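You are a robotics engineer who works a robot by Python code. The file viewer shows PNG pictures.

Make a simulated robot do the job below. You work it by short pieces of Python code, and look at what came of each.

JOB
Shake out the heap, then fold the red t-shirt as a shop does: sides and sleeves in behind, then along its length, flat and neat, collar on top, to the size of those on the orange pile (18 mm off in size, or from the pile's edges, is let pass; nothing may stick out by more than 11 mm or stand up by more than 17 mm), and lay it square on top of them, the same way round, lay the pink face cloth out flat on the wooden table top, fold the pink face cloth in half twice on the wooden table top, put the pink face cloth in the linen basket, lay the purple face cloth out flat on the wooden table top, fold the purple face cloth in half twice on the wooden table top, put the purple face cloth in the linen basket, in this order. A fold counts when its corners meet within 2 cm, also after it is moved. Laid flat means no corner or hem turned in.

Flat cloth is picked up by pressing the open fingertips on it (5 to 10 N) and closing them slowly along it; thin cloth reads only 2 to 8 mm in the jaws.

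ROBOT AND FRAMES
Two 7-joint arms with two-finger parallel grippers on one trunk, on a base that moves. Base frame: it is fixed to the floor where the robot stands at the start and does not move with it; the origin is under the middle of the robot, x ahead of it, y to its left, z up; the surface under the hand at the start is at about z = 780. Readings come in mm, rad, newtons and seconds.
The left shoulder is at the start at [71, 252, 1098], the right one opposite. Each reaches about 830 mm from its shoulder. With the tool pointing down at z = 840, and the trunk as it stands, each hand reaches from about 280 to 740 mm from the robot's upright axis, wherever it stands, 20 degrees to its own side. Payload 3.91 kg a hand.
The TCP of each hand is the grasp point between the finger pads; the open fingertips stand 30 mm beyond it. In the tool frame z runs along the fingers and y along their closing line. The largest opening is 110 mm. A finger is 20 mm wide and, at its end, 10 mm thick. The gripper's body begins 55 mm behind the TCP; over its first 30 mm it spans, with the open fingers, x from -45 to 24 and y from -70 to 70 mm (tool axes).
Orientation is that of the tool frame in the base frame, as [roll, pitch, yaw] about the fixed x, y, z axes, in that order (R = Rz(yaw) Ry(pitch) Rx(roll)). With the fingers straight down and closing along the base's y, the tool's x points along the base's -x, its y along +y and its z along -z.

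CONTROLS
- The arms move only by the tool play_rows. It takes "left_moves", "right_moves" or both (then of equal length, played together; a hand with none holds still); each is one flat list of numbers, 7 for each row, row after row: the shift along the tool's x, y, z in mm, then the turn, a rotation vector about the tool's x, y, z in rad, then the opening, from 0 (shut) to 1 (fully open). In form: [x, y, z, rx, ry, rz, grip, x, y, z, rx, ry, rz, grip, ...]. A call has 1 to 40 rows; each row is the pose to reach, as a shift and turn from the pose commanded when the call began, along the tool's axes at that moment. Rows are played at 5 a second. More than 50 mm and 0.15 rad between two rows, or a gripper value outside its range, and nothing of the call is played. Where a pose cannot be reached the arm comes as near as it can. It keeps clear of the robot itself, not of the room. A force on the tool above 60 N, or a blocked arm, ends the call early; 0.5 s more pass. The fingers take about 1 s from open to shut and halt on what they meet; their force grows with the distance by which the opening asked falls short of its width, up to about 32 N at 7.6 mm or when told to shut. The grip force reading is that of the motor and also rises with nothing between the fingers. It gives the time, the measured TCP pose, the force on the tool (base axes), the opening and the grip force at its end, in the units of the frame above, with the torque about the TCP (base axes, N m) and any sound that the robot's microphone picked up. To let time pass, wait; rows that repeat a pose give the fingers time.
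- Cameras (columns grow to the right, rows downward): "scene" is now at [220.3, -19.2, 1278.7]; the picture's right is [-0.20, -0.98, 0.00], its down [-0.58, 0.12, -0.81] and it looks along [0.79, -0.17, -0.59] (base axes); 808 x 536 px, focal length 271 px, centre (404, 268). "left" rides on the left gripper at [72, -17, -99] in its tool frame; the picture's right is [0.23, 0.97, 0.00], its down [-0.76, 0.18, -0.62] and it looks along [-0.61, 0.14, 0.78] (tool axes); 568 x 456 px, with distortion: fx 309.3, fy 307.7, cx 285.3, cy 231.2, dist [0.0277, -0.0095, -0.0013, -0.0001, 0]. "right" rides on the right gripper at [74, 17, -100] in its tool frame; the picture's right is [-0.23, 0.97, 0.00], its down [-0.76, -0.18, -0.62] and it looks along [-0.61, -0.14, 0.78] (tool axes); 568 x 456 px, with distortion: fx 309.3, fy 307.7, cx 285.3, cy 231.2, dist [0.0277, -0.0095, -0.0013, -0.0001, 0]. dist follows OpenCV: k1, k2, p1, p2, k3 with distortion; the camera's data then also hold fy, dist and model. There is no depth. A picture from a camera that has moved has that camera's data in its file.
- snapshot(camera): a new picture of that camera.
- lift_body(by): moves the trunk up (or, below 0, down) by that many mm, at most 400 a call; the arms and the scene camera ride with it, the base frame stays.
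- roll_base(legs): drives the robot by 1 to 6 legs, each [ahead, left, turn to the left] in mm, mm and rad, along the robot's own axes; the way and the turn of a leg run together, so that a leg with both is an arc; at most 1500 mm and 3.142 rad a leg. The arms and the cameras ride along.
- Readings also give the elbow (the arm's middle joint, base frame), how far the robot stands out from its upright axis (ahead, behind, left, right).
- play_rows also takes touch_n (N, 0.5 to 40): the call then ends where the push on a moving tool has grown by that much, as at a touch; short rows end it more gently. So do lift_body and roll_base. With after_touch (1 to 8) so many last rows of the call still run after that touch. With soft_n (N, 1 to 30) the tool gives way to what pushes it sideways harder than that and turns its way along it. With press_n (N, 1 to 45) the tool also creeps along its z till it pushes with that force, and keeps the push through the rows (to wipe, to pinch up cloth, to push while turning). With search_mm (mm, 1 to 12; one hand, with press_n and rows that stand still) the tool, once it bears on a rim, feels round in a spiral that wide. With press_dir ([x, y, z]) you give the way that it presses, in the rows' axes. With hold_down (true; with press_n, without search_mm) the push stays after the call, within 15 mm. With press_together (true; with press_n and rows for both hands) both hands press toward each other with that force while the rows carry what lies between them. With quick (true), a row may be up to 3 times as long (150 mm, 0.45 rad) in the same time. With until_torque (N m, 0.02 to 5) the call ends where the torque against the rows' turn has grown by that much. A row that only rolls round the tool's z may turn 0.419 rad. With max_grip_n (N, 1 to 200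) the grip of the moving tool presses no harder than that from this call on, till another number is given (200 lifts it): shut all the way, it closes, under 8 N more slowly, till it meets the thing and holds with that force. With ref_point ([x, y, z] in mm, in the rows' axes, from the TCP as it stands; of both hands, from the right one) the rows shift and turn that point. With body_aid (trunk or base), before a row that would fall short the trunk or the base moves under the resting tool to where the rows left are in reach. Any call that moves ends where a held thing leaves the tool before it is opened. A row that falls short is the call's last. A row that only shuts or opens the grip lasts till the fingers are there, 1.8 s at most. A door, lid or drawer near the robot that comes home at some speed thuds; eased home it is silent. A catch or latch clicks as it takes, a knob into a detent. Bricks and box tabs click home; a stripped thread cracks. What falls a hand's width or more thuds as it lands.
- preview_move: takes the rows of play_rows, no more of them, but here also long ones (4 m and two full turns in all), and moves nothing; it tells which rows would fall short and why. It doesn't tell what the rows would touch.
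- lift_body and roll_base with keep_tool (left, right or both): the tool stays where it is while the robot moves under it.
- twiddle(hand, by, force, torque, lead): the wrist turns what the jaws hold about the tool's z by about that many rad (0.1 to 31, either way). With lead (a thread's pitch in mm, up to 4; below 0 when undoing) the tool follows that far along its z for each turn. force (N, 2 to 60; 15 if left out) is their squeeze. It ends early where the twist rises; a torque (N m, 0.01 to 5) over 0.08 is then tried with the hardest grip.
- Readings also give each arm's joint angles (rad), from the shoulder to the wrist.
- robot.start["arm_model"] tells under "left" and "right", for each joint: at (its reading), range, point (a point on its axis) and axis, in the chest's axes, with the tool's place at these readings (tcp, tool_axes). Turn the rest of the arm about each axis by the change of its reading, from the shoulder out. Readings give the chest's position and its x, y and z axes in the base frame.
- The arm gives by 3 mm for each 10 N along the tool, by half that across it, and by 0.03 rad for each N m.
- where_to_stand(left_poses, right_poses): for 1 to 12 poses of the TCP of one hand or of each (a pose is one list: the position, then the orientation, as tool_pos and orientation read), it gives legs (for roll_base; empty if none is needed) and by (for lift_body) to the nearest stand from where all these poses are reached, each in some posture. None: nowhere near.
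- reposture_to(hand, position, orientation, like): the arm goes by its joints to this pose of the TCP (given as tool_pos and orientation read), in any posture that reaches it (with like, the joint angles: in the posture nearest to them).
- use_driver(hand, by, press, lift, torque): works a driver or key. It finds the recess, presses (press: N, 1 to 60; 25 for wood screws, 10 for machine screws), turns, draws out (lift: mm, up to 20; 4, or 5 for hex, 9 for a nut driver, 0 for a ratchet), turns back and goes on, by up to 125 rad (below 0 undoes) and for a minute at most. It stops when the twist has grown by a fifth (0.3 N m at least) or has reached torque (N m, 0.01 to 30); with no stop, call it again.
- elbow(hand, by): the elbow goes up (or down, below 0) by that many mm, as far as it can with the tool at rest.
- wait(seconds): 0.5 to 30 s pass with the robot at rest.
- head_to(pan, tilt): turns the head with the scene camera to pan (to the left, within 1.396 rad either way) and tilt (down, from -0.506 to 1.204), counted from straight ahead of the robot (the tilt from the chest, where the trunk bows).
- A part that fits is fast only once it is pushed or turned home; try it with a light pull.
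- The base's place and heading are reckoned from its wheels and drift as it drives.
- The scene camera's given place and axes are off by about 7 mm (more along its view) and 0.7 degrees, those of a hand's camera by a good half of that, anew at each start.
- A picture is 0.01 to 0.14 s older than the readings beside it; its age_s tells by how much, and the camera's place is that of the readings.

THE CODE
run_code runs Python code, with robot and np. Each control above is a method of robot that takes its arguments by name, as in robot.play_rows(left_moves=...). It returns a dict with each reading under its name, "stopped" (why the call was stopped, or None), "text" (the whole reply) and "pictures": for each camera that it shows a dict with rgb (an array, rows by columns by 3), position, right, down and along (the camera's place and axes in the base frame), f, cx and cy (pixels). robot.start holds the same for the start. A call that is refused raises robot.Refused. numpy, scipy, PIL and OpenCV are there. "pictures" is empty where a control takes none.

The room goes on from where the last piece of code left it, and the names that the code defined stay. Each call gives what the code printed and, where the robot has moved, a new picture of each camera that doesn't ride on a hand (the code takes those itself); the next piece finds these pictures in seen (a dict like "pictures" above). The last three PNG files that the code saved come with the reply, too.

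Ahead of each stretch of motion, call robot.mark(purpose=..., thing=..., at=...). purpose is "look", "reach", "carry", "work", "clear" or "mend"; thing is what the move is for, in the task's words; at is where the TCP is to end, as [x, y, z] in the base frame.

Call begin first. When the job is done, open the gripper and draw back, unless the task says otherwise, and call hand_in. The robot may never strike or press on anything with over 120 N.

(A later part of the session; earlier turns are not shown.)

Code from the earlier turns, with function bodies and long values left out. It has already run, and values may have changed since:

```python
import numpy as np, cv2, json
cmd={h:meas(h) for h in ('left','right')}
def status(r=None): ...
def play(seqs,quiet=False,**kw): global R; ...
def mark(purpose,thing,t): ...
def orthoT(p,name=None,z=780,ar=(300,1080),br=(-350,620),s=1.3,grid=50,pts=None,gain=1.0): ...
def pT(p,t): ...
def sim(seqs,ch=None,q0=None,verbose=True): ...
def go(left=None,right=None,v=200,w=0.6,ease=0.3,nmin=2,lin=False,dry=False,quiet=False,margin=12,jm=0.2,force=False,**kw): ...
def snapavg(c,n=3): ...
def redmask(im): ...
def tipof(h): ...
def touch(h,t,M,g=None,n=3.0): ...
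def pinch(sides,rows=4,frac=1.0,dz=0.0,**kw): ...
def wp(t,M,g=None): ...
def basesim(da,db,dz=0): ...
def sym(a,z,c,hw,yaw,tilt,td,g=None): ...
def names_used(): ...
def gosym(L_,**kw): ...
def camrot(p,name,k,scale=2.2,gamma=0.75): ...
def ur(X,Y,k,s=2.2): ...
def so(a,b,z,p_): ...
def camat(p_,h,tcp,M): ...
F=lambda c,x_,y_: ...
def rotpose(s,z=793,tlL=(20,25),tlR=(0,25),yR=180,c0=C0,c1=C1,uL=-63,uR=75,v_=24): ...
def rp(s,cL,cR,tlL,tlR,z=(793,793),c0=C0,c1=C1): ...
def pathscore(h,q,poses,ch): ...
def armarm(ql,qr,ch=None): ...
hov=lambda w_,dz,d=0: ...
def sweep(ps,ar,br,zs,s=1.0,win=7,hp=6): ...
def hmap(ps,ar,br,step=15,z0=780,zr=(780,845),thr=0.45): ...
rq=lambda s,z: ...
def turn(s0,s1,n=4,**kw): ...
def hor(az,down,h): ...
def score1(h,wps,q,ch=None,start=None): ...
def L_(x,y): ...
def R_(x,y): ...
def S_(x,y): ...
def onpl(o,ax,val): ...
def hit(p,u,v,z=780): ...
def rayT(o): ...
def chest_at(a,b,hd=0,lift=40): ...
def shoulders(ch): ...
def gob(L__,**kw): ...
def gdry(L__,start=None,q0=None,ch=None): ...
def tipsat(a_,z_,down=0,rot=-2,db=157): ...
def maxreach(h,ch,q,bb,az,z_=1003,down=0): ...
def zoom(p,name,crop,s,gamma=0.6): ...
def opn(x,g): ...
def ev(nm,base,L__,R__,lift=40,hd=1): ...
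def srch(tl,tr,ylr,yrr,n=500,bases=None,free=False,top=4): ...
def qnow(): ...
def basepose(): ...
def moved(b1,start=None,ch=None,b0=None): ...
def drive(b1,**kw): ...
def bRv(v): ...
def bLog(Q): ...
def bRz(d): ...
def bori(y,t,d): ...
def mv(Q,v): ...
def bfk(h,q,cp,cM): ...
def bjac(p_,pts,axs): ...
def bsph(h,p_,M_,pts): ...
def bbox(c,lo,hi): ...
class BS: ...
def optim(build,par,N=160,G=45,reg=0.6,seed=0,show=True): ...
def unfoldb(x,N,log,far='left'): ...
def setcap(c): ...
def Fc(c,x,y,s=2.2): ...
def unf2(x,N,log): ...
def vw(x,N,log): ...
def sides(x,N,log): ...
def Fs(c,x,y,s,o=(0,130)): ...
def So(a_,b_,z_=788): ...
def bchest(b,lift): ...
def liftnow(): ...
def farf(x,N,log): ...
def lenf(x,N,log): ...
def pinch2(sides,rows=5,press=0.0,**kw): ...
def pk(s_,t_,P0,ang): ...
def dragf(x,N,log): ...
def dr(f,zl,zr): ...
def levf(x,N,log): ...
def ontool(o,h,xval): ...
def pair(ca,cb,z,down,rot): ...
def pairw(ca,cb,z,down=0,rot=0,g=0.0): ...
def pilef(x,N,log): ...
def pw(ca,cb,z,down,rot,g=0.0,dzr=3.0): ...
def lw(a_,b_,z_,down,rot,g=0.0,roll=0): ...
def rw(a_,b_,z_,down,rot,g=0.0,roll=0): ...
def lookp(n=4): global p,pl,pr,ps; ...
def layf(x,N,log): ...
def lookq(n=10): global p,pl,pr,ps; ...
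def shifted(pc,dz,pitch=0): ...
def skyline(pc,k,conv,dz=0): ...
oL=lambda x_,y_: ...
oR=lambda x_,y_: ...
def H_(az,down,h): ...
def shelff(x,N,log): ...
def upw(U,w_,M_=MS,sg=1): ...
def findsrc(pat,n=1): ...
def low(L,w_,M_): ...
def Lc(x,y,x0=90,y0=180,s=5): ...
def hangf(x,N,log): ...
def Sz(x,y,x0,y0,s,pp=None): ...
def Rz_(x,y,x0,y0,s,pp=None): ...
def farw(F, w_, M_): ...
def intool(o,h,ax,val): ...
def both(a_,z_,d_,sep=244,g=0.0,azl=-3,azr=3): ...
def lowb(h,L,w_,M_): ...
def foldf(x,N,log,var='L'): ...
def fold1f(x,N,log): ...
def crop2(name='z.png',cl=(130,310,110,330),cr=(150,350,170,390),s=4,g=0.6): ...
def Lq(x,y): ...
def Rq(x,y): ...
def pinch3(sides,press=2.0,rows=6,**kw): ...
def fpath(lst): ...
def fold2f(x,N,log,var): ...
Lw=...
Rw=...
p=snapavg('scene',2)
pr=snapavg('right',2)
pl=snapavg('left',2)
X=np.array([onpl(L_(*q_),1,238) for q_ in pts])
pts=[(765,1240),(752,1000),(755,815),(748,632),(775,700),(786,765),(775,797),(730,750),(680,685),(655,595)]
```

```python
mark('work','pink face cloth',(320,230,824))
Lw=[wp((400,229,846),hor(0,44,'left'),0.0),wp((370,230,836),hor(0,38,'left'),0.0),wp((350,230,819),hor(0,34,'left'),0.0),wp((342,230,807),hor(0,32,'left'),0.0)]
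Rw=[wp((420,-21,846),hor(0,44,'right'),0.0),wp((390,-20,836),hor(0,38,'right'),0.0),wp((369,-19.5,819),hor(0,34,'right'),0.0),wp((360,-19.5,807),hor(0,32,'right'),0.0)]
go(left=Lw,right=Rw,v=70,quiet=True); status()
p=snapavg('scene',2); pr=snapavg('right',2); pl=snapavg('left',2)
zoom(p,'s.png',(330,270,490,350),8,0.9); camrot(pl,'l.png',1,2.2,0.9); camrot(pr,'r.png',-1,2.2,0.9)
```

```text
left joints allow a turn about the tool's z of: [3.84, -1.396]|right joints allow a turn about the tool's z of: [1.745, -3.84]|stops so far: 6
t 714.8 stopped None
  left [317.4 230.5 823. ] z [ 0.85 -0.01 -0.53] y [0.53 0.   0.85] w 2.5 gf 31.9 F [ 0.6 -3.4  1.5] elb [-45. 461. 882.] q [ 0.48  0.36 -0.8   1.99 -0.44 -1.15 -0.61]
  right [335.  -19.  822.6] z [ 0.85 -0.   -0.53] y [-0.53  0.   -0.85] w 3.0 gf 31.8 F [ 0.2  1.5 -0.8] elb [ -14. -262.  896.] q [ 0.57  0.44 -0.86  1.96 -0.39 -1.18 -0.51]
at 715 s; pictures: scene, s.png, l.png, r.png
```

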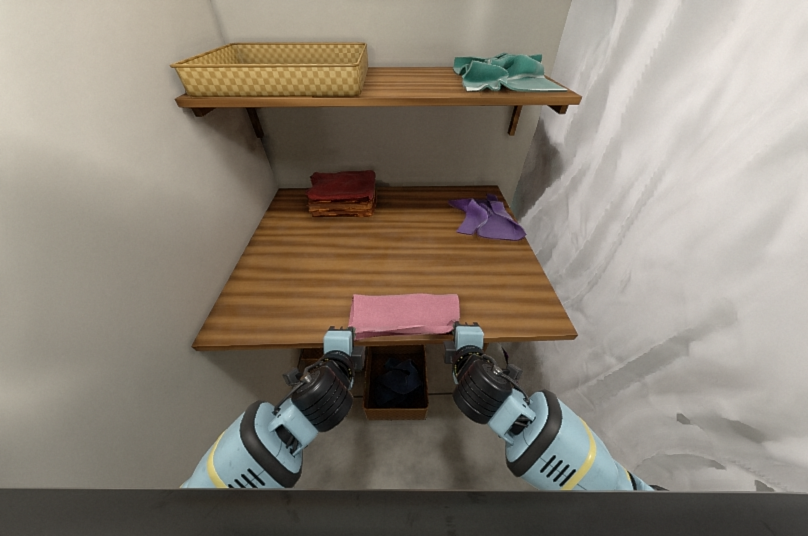

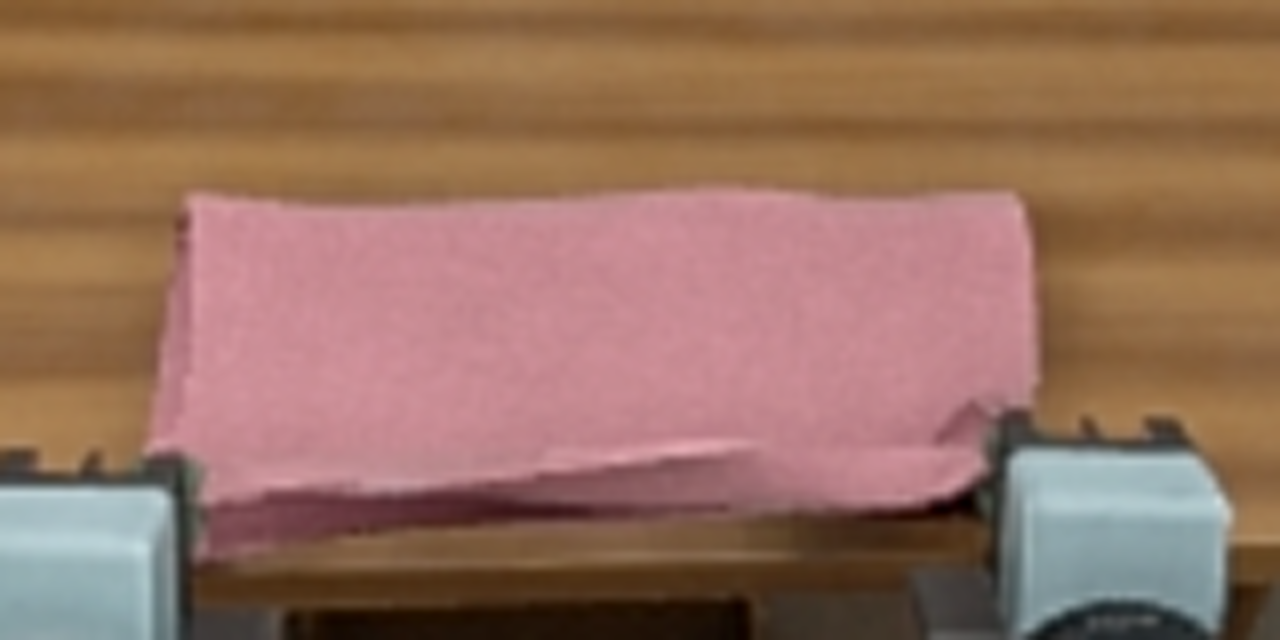

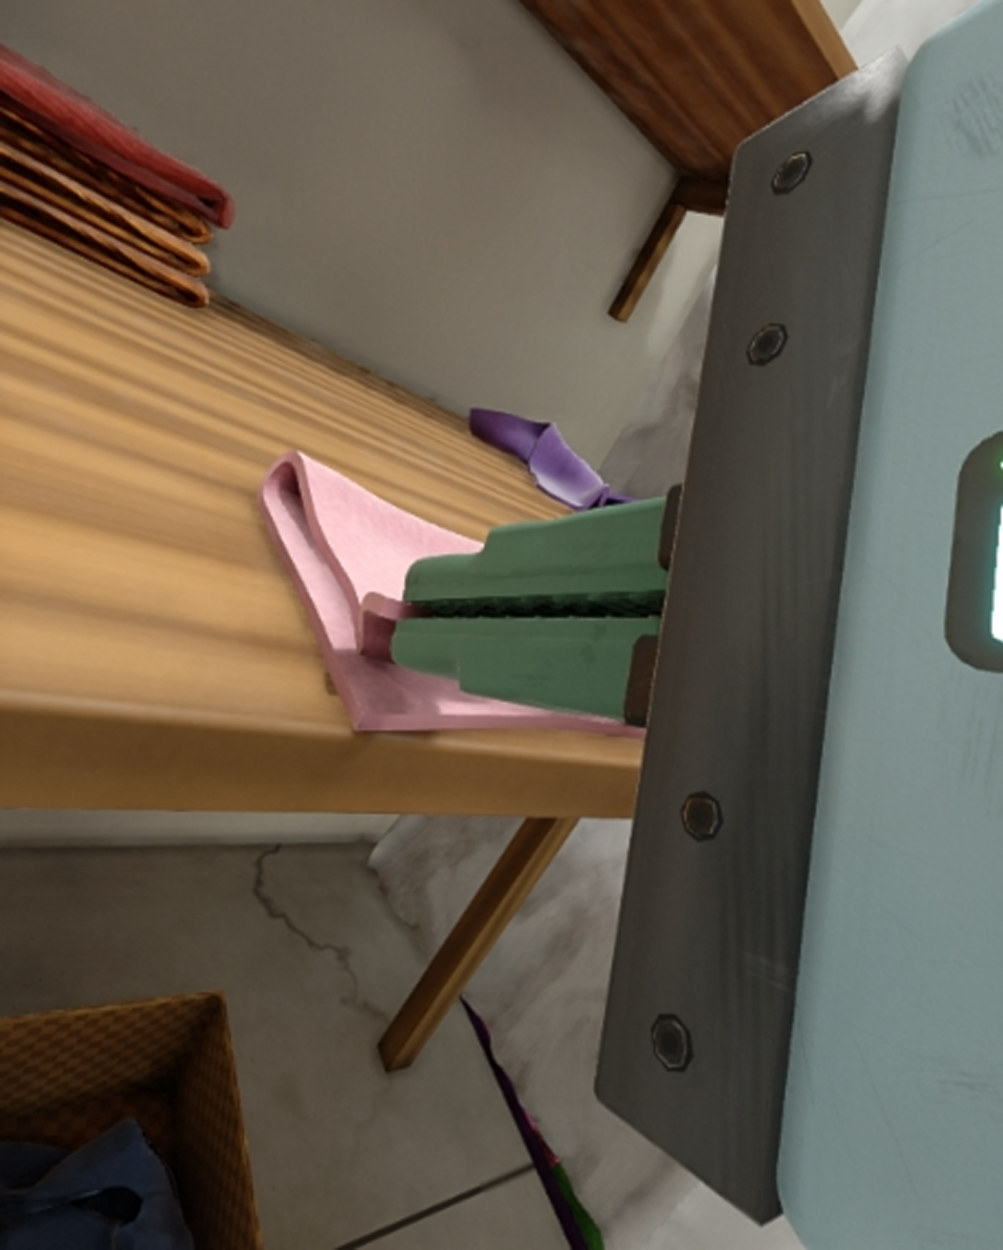

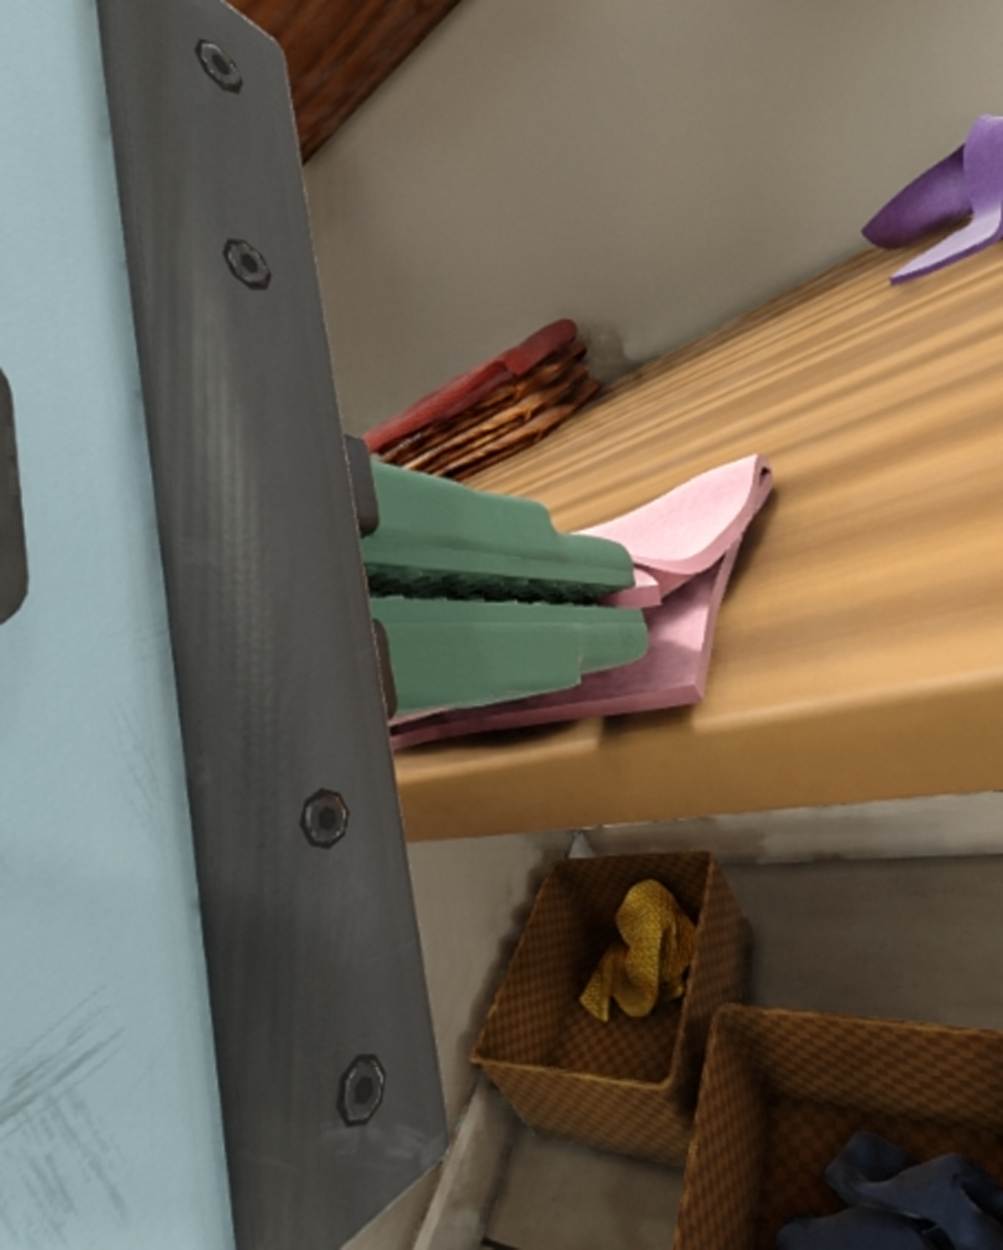

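```python
mark('clear','pink face cloth',(275,230,835))
seq={}
for h,b_,a_ in (('left',231,340),('right',-20,358)):
    M_=cmd[h][1]
    seq[h]=[lowb(h,(a_-4,b_,806),12,M_),lowb(h,(a_-8,b_,805),22,M_),lowb(h,(a_-14,b_,804),26,M_),lowb(h,(a_-26,b_,804),28,M_),lowb(h,(a_-40,b_,807),30,M_),lowb(h,(a_-46,b_,815),32,M_)]
sim(seq); play(seq,quiet=True); status()
p=snapavg('scene',3); pr=snapavg('right',2); pl=snapavg('left',2)
orthoT(p,'o.png',z=788,ar=(280,550),br=(-100,320),s=2.6); camrot(pl,'l.png',1,2.2,0.9); camrot(pr,'r.png',-1,2.2,0.9)
```

```text
sim left ikerr 0.2 jm 0.47 j4 {'wall': (56, 'elbow')} q [ 0.41  0.39 -0.82  2.15 -0.49 -1.25 -0.62] elb [-70. 469. 881.]
  sim right ikerr 0.2 jm 0.49 j4 {} q [ 0.5   0.47 -0.88  2.13 -0.43 -1.27 -0.53] elb [ -36. -273.  895.]
  arm-arm 144
left joints allow a turn about the tool's z of: [3.84, -1.396]|right joints allow a turn about the tool's z of: [1.745, -3.84]|stops so far: 6
t 716.5 stopped None
  left [278.1 231.9 844. ] z [ 0.85  0.01 -0.53] y [ 0.53 -0.    0.85] w 32.5 gf 0.0 F [ 0.5 -2.  -0.1] elb [-70. 468. 880.] q [ 0.41  0.39 -0.82  2.14 -0.49 -1.25 -0.63]
  right [295.5 -20.  844.7] z [ 0.85 -0.   -0.53] y [-0.53  0.   -0.85] w 33.0 gf 0.1 F [ 0.3 -0.1 -1. ] elb [ -37. -272.  894.] q [ 0.5   0.47 -0.87  2.12 -0.43 -1.27 -0.53]
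at 717 s; pictures: scene, o.png, l.png, r.png
```

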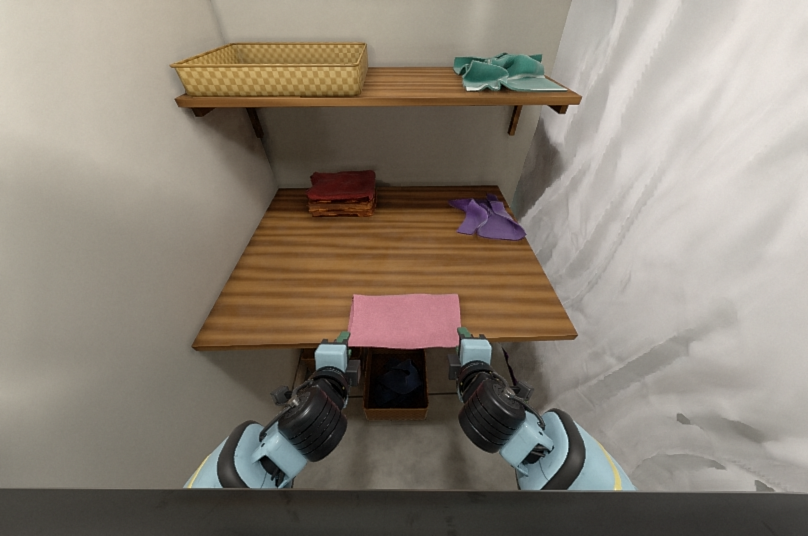

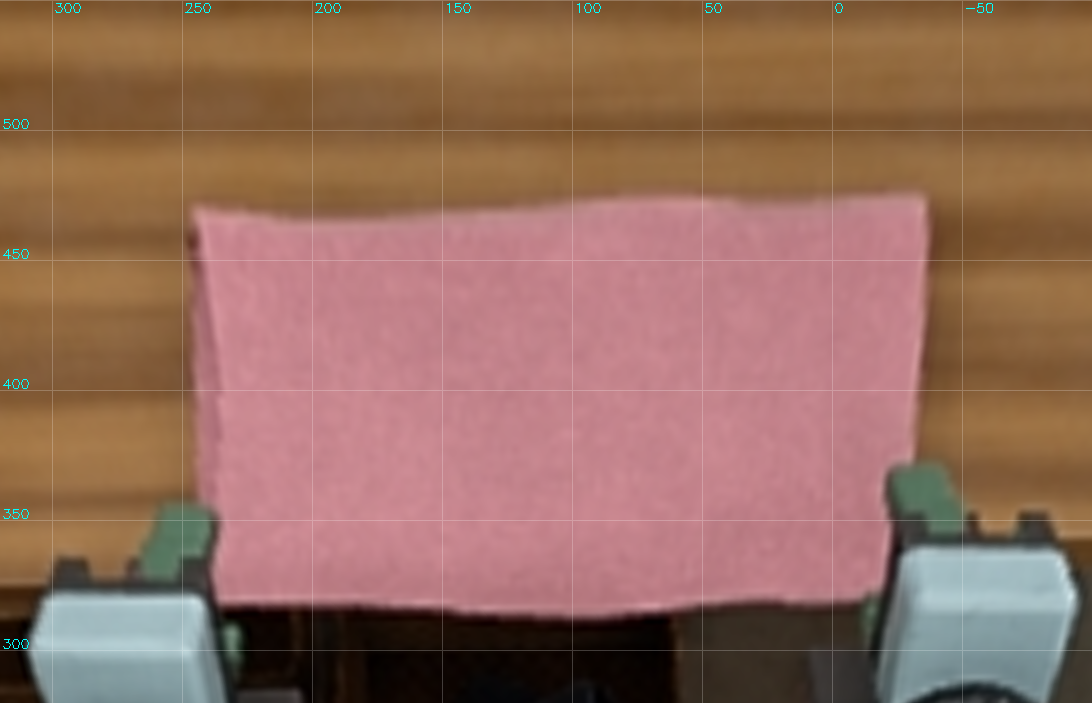

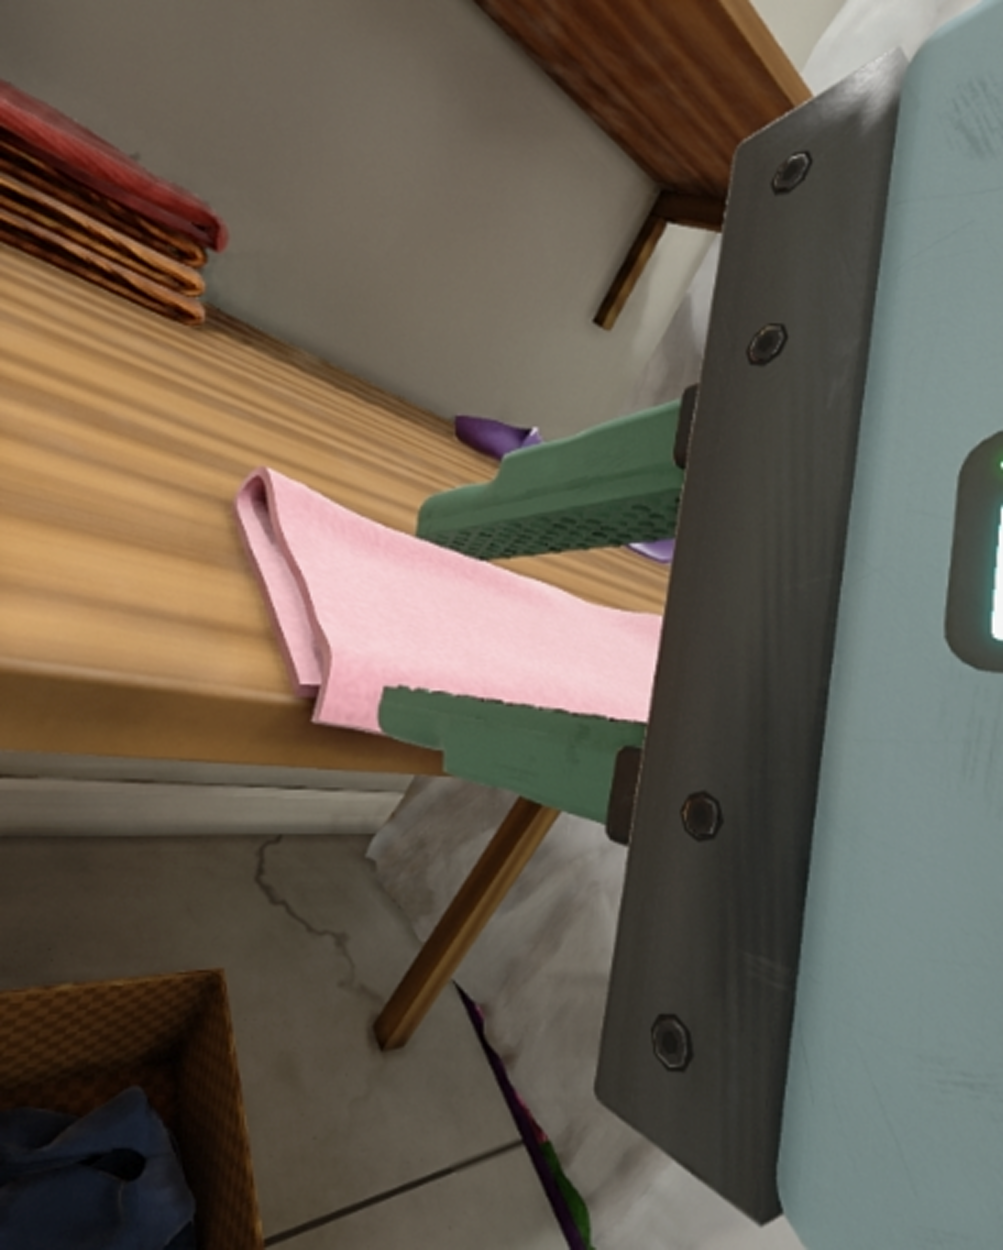

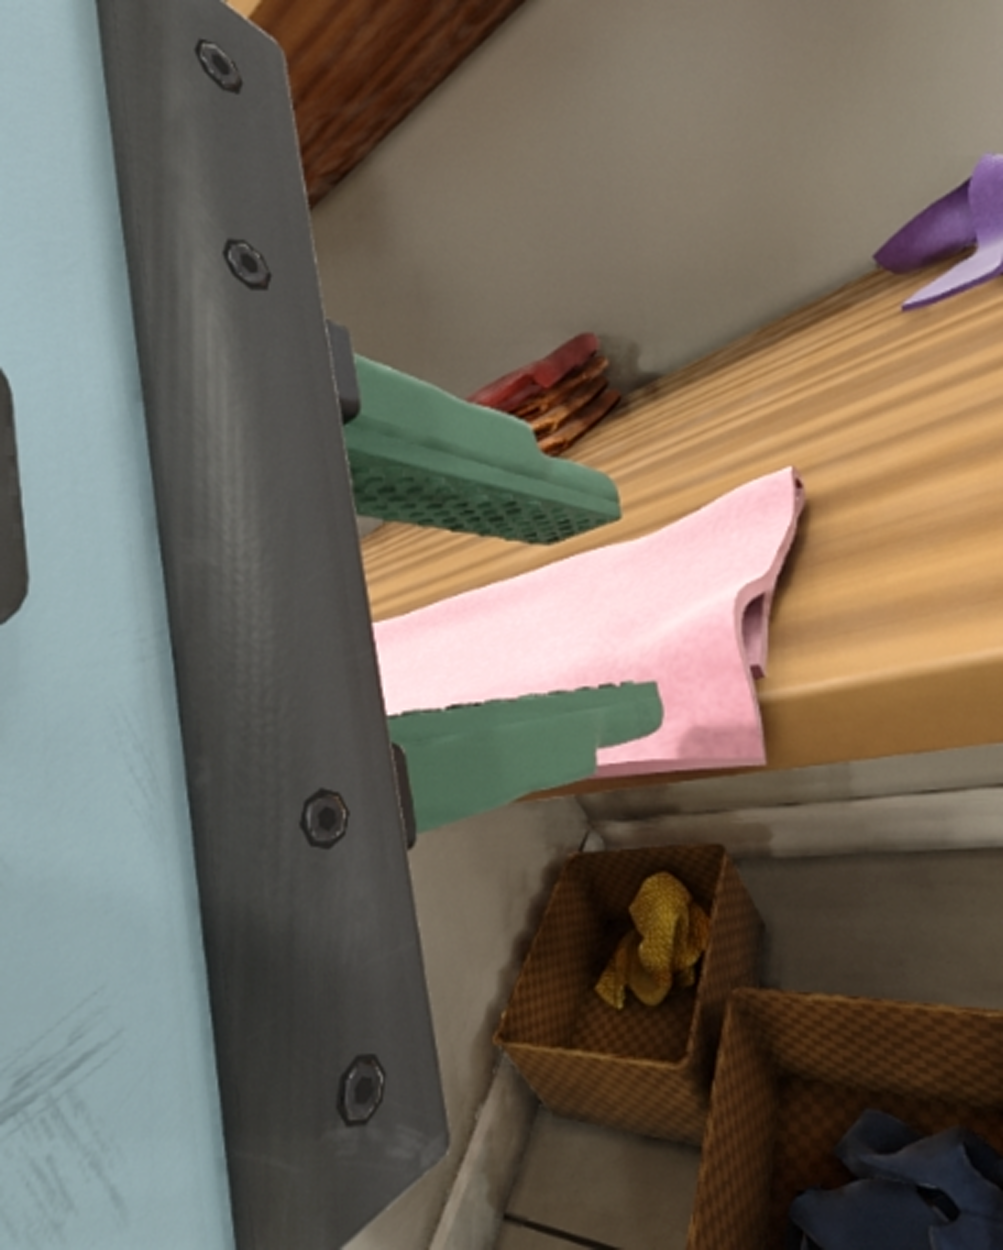

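```python
for z_ in (782,786,790): print(z_,'TL',onpl(L_(315,718),2,z_),'BL',onpl(L_(300,685),2,z_),'edge',onpl(L_(290,697),2,z_-5),onpl(L_(150,680),2,z_-5),'| TR',onpl(R_(765,760),2,z_),'BR',onpl(R_(765,665),2,z_),'edge',onpl(R_(780,690),2,z_-5))
print('TL',onpl(L_(315,718),1,236),'TR',onpl(R_(765,760),1,-30),onpl(R_(765,760),1,-35))
print(pT(p,(316,236,786)),pT(p,(318,-30,782)))
zoom(p,'s.png',(330,280,490,370),8,0.9)
im=np.rot90(pl['rgb'],1); zoom(dict(rgb=im),'z.png',(80,190,220,360),7,1.1)
```

```text
782 TL [321.2 234.7 782. ] BL [335.9 235.9 782. ] edge [336.6 236.7 777. ] [334.3 273.3 777. ] | TR [326.2 -39.4 782. ] BR [366.  -33.9 782. ] edge [360.4 -36.7 777. ]
786 TL [315.6 237.6 786. ] BL [329.6 238.8 786. ] edge [330.6 239.4 781. ] [328.4 274.6 781. ] | TR [321.2 -41.5 786. ] BR [359.3 -36.3 786. ] edge [354.3 -38.9 781. ]
790 TL [310.  240.5 790. ] BL [323.4 241.7 790. ] edge [324.7 242.1 785. ] [322.5 276.  785. ] | TR [316.1 -43.7 790. ] BR [352.6 -38.7 790. ] edge [348.2 -41.1 785. ]
TL [318.7 236.  783.8] TR [348.  -30.  764.7] [336.4 -35.  773.9]
[347.92 346.85] [462.87 348.26]
at 717 s; pictures: s.png, z.png
```

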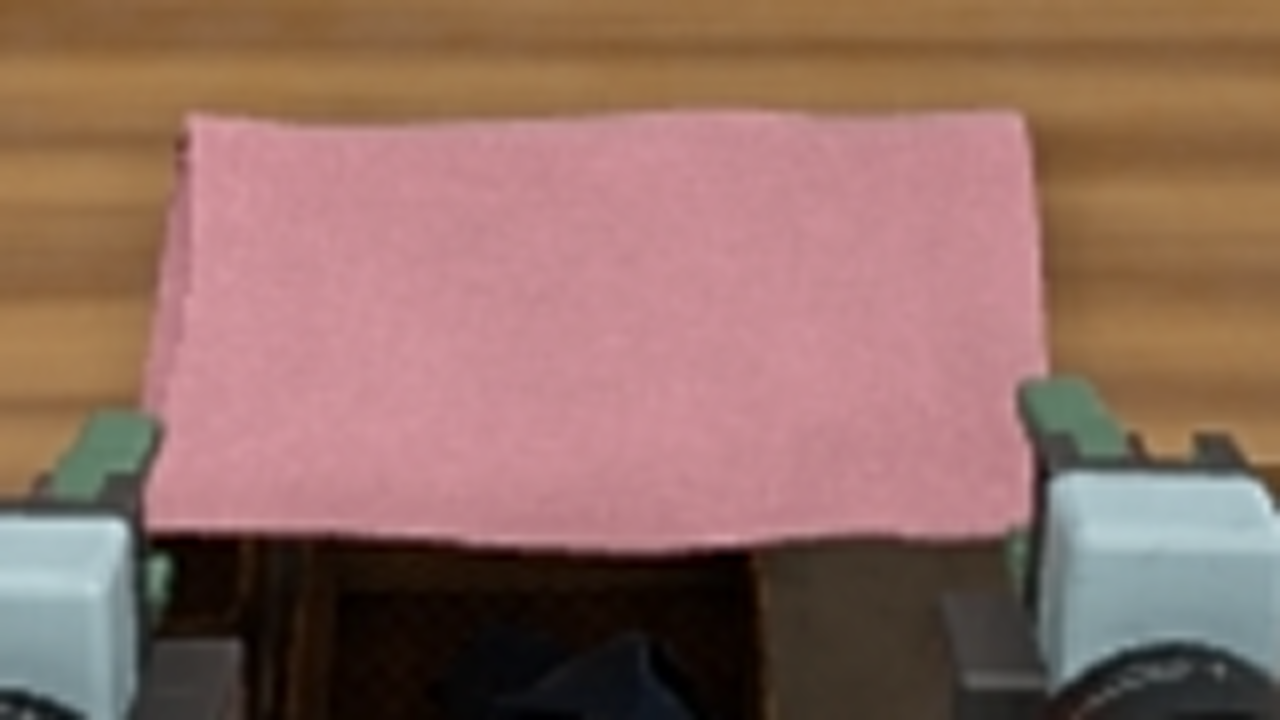

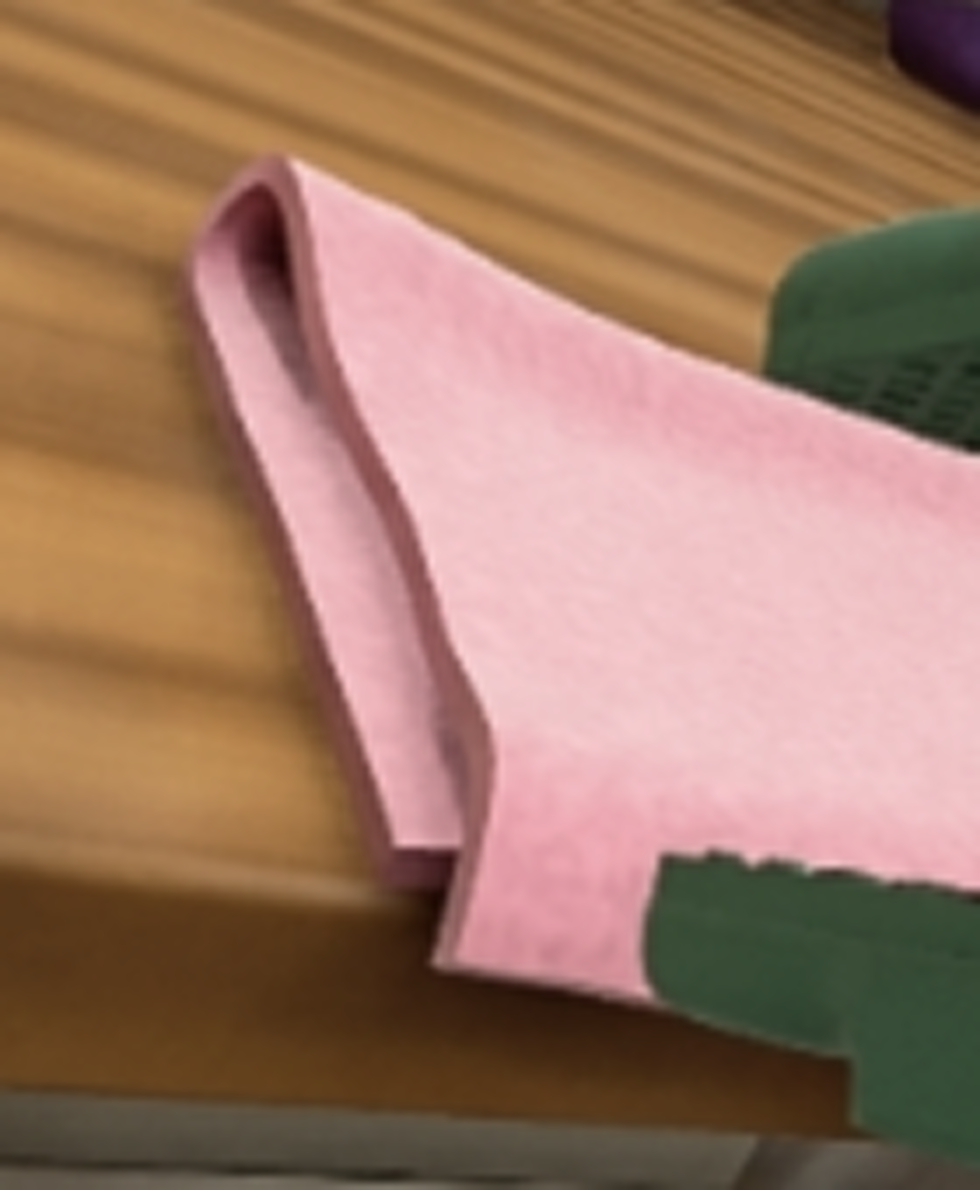

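```python
mark('mend','pink face cloth',(310,225,800))
ML=hor(0,29,'left'); MR=hor(0,29,'right')
go(left=[lowb('left',(290,227,776),38,ML),lowb('left',(305,225,767),40,ML),lowb('left',(326,225,768),40,ML)],right=[lowb('right',(298,-23,774),42,MR),lowb('right',(310,-25,762),48,MR),lowb('right',(337,-25,762),48,MR)],v=70,quiet=True,margin=0); status()
pr=snapavg('right',2); pl=snapavg('left',2); crop2(g=0.9)
```

```text
left joints allow a turn about the tool's z of: [3.84, -1.396]|right joints allow a turn about the tool's z of: [1.92, -3.84]|stops so far: 6
t 719.2 stopped None
  left [309.7 224.6 799.6] z [ 0.87  0.   -0.49] y [ 0.49 -0.    0.87] w 38.5 gf 0.1 F [ 0.1 -1.9 -0.2] elb [-61. 455. 878.] q [ 0.43  0.35 -0.82  1.92 -0.58 -1.06 -0.52]
  right [323.5 -24.6 797.7] z [ 0.87  0.   -0.49] y [-0.49  0.   -0.87] w 47.0 gf 0.0 F [ 0.1 -0.1 -0.8] elb [ -33. -268.  894.] q [ 0.51  0.46 -0.89  1.92 -0.52 -1.08 -0.4 ]
at 719 s; pictures: scene, z.png
```

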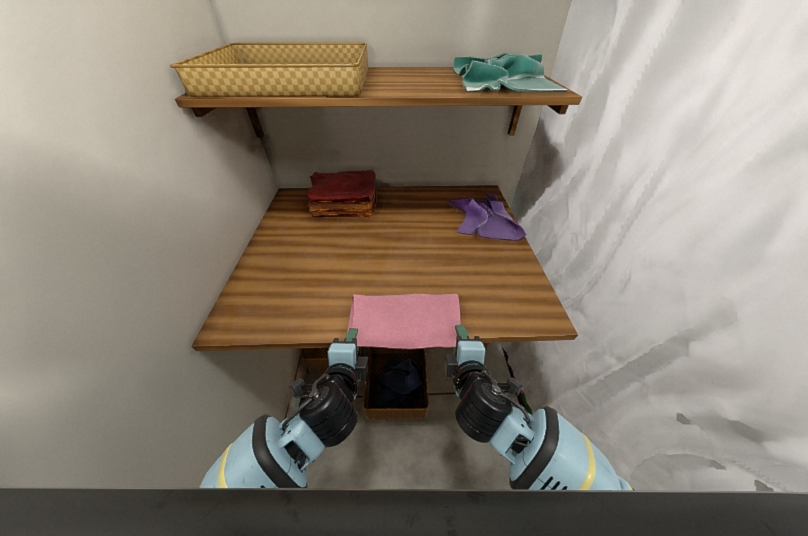

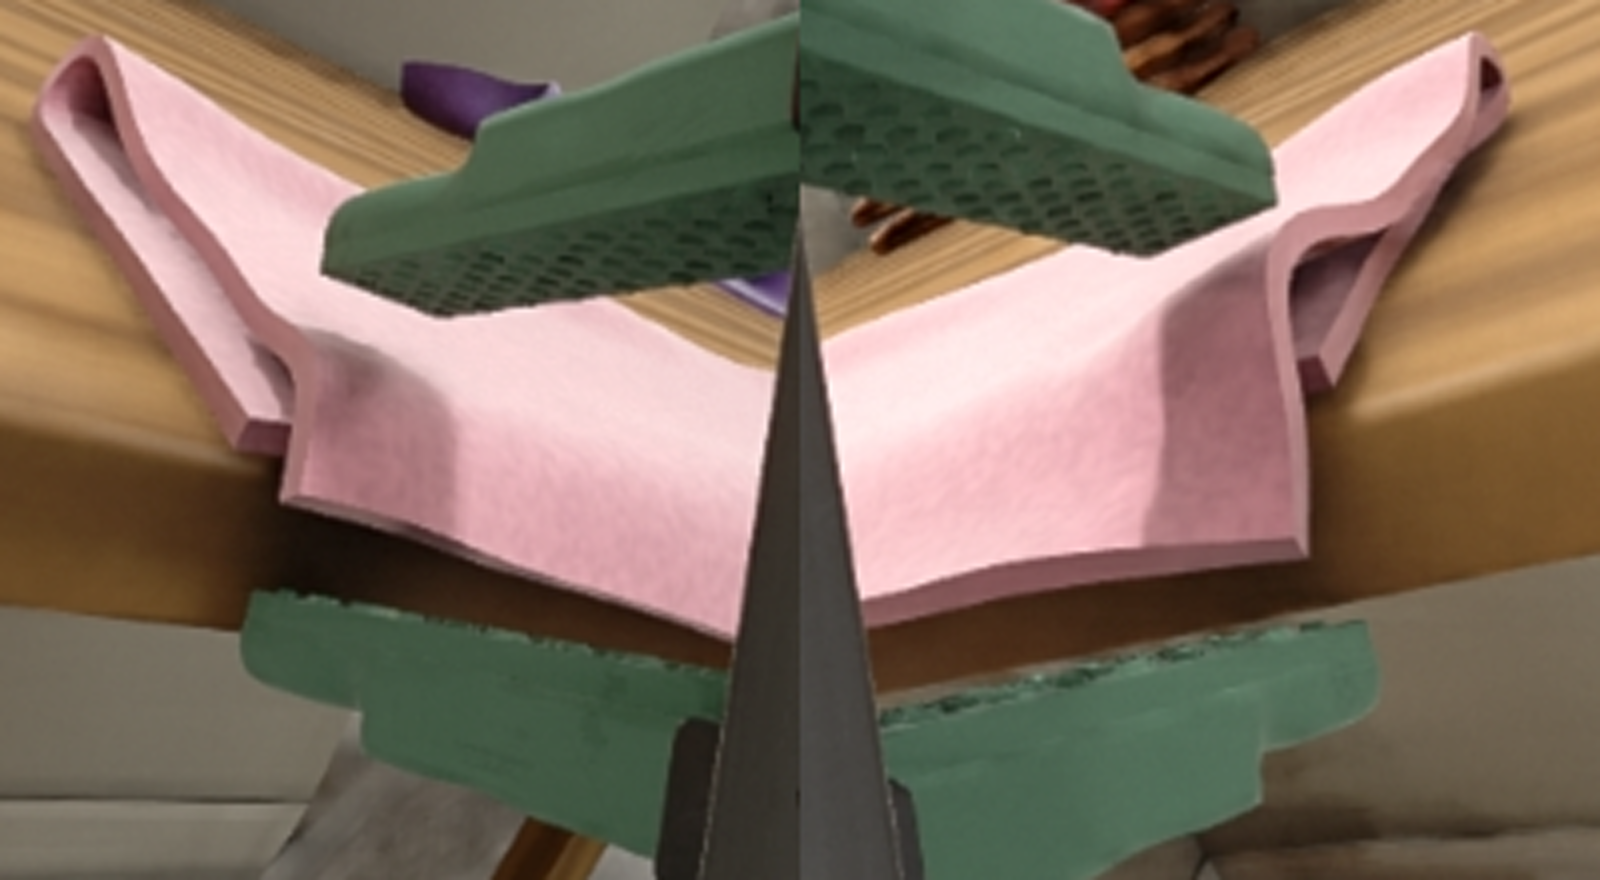

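```python
def rayx(o,P0,P1):
    X0,d=rayT(o); P0=np.array(P0,float); e=np.array(P1,float)-P0; t=np.linalg.lstsq(np.c_[d,-e],P0-X0,rcond=None)[0]; return (X0+d*t[0]).round(1),(P0+e*t[1]).round(1)
print('TL',rayx(Lq(287,497),(321.2,234.7,782),(310,240.5,790)),'BL',rayx(Lq(248,420),(335.9,235.9,782),(323.4,241.7,790)))
print('TR',rayx(Rq(1300,543),(326.2,-39.4,782),(316.1,-43.7,790)),'BR',rayx(Rq(1322,360),(366,-33.9,782),(352.6,-38.7,790)))
print('Lf',onpl(Lq(252,593),1,230.5),onpl(Lq(252,593),1,234.6),'Rf',onpl(Rq(1368,622),1,-34.6),onpl(Rq(1368,622),1,-36))
```

```text
TL (array([320.4, 234.5, 782.1]), array([320.8, 234.9, 782.3])) BL (array([327.3, 239.4, 787.3]), array([327.5, 239.8, 787.4]))
TR (array([332.5, -37. , 777.2]), array([332.4, -36.8, 777.1])) BR (array([354.9, -37. , 788.1]), array([355.3, -37.7, 788.4]))
Lf [324.5 230.5 766.8] [317.9 234.6 770.6] Rf [342.4 -34.6 760.9] [339.8 -36.  762.4]
at 719 s; pictures: none, as the robot has not moved
```

```python
mark('mend','pink face cloth',(305,225,807))
seq={'left':[lowb('left',(328.5,225,770),40,ML),lowb('left',(329,225,780),34,ML),lowb('left',(329.5,225,787),24,ML),lowb('left',(329.5,225,790),14,ML),lowb('left',(329,225,791),4,ML)[:2]+(0.0,),lowb('left',(329,225,792),3,ML)[:2]+(0.0,),lowb('left',(329,225,793),3,ML)[:2]+(0.0,)],
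     'right':[lowb('right',(340,-25,765),48,MR),lowb('right',(341,-25,778),40,MR),lowb('right',(341.5,-25,787),28,MR),lowb('right',(341.5,-25,791),15,MR),lowb('right',(341,-25,792),4,MR)[:2]+(0.0,),lowb('right',(341,-25,793),3,MR)[:2]+(0.0,),lowb('right',(341,-25,794),3,MR)[:2]+(0.0,)]}
play(seq)
pr=snapavg('right',2); pl=snapavg('left',2); crop2(g=0.9)
```

```text
left joints allow a turn about the tool's z of: [3.84, -1.396]|right joints allow a turn about the tool's z of: [1.92, -3.84]|stops so far: 6
t 721.1 stopped None
  left [303.7 225.4 808. ] z [ 0.87 -0.   -0.49] y [0.49 0.   0.87] w 5.5 gf 3.8 F [ 0.7 -2.2  0.1] elb [-65. 458. 878.] q [ 0.42  0.36 -0.82  1.96 -0.57 -1.08 -0.53]
  right [316.4 -24.7 809.6] z [ 0.87  0.   -0.49] y [-0.49  0.   -0.87] w 3.0 gf 32.0 F [ 0.6  0.  -0.6] elb [ -36. -271.  894.] q [ 0.5   0.47 -0.88  1.97 -0.51 -1.12 -0.43]
at 721 s; pictures: scene, z.png
```

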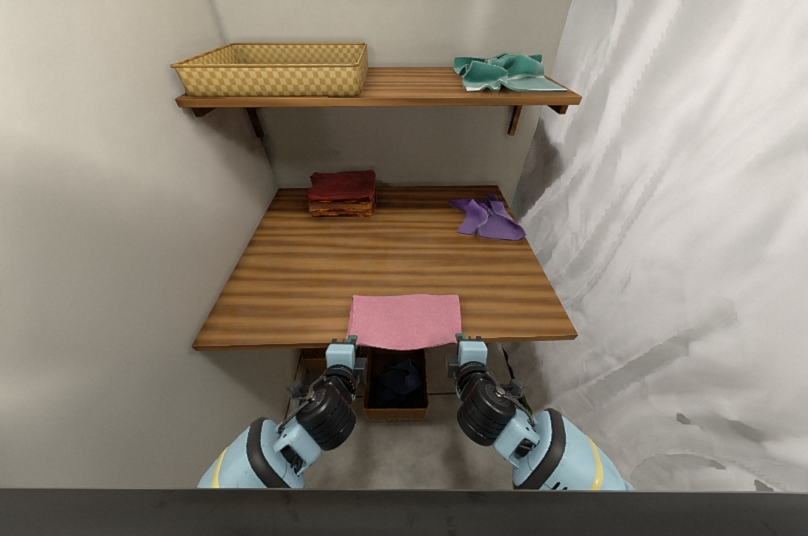

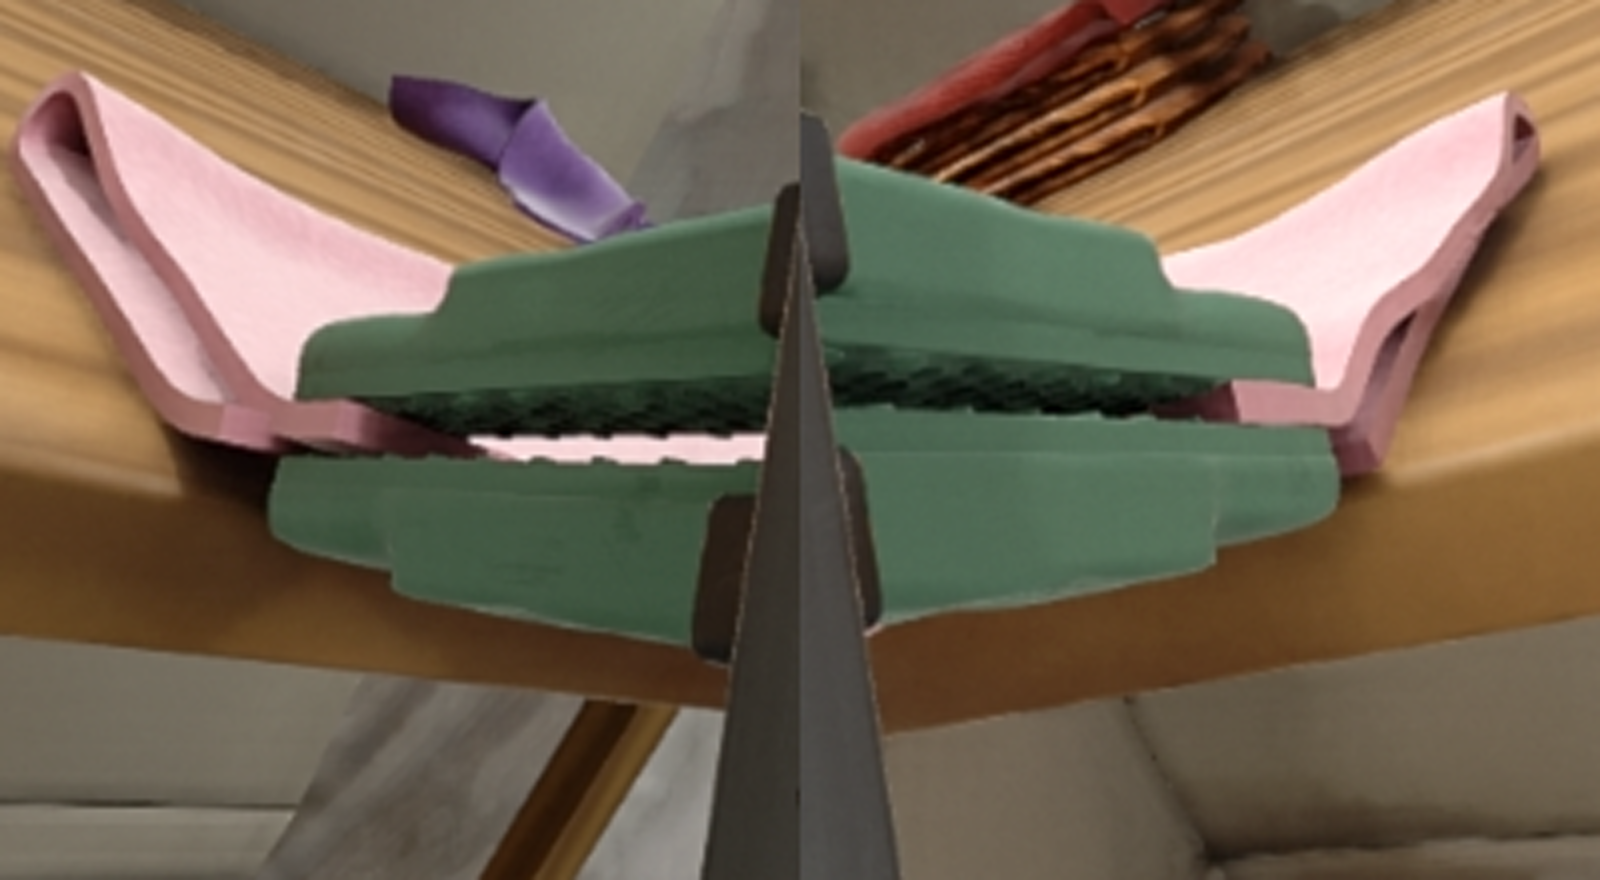

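```python
mark('mend','pink face cloth',(298,225,808))
play({'left':[lowb('left',(329,225,793),14,ML),lowb('left',(328,225,793),16,ML),lowb('left',(324,224,793),16,ML),lowb('left',(321,224,793),16,ML)]},quiet=True)
pr=snapavg('right',1); pl=snapavg('left',2); crop2(g=0.9)
```

```text
left joints allow a turn about the tool's z of: [3.84, -1.396]|stops so far: 6
at 722 s; pictures: scene, z.png
```

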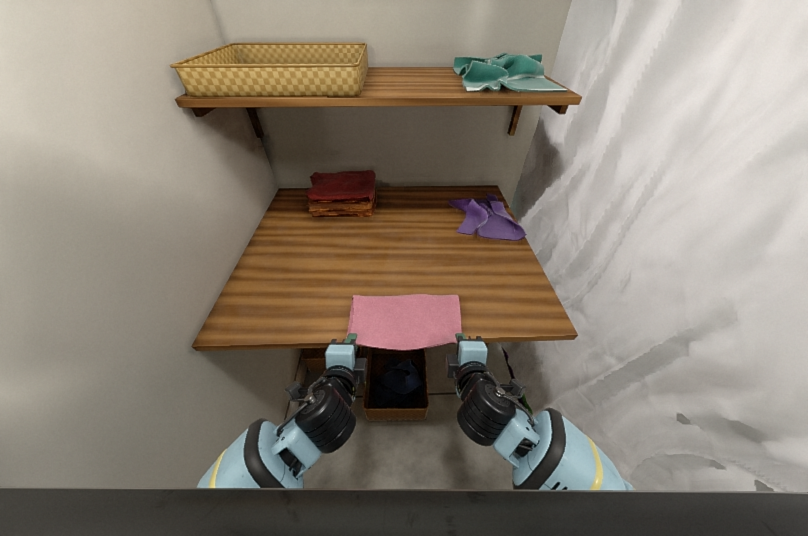

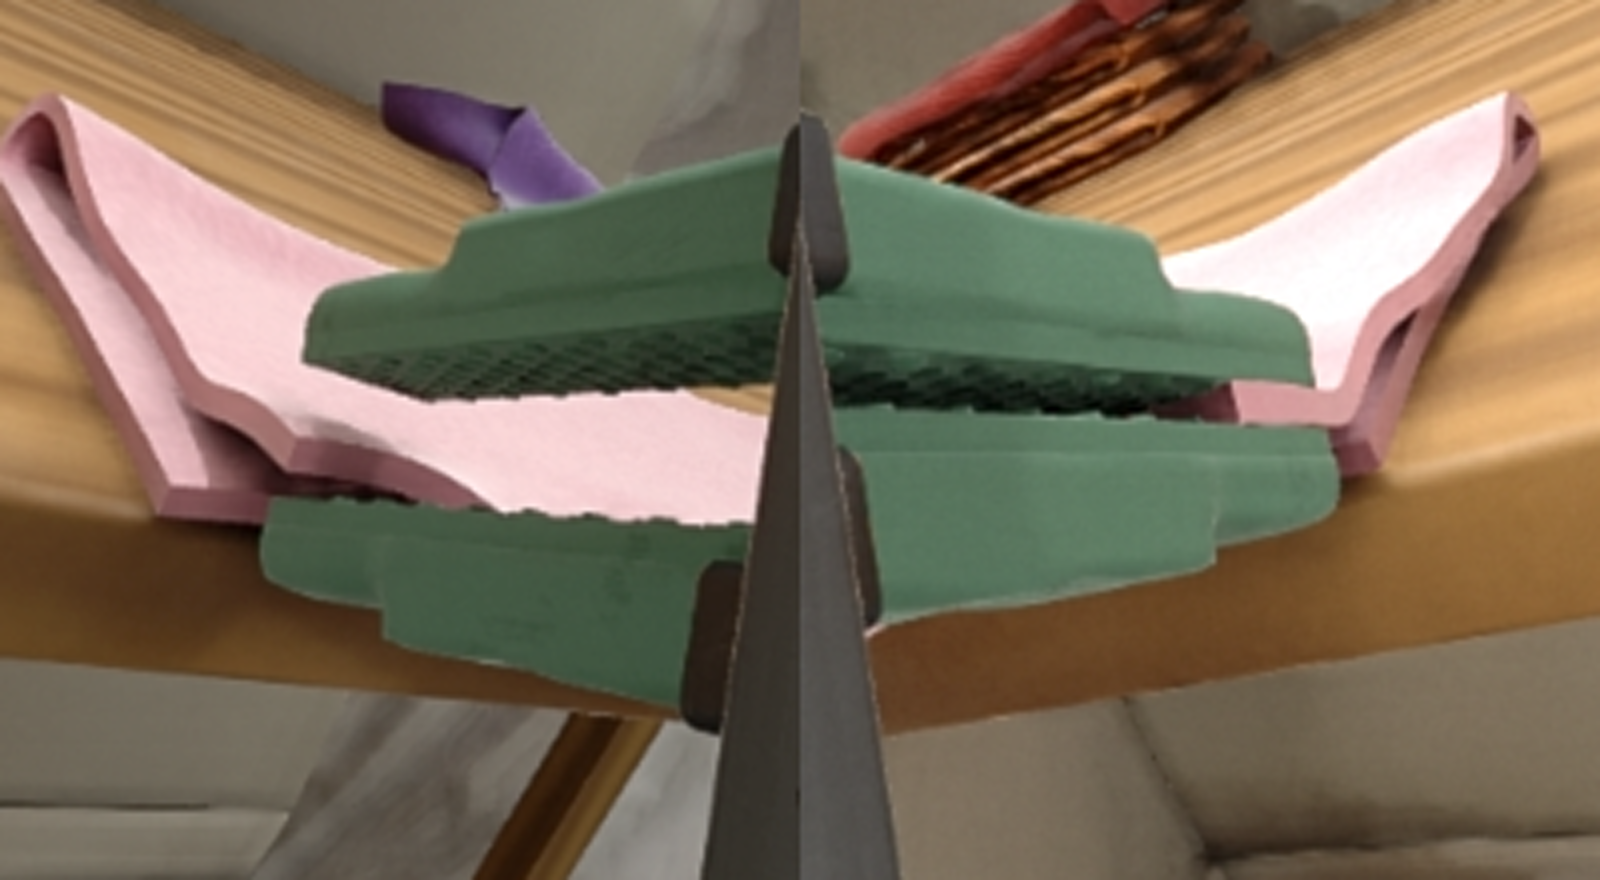

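```python
play({'left':[lowb('left',(323,224,794),5,ML)[:2]+(0.0,),lowb('left',(323,224,794),3,ML)[:2]+(0.0,),lowb('left',(323,224,794),3,ML)[:2]+(0.0,)]})
pr=snapavg('right',1); pl=snapavg('left',2); crop2(g=0.9)
p=snapavg('scene',3); orthoT(p,'o.png',z=788,ar=(280,550),br=(-100,320),s=2.6);None
```

```text
left joints allow a turn about the tool's z of: [3.84, -1.396]|stops so far: 6
t 722.9 stopped None
  left [298.1 223.8 809. ] z [ 0.87 -0.   -0.49] y [0.49 0.   0.87] w 2.8 gf 32.3 F [ 0.3 -1.9  0.1] elb [-68. 458. 878.] q [ 0.41  0.36 -0.82  1.98 -0.58 -1.09 -0.53]
  right [316.4 -24.6 809.7] z [ 0.87  0.   -0.49] y [-0.49  0.   -0.87] w 3.0 gf 31.6 F [ 0.5  0.1 -0.6] elb [ -36. -271.  894.] q [ 0.5   0.47 -0.88  1.97 -0.51 -1.12 -0.43]
at 723 s; pictures: scene, z.png, o.png
```

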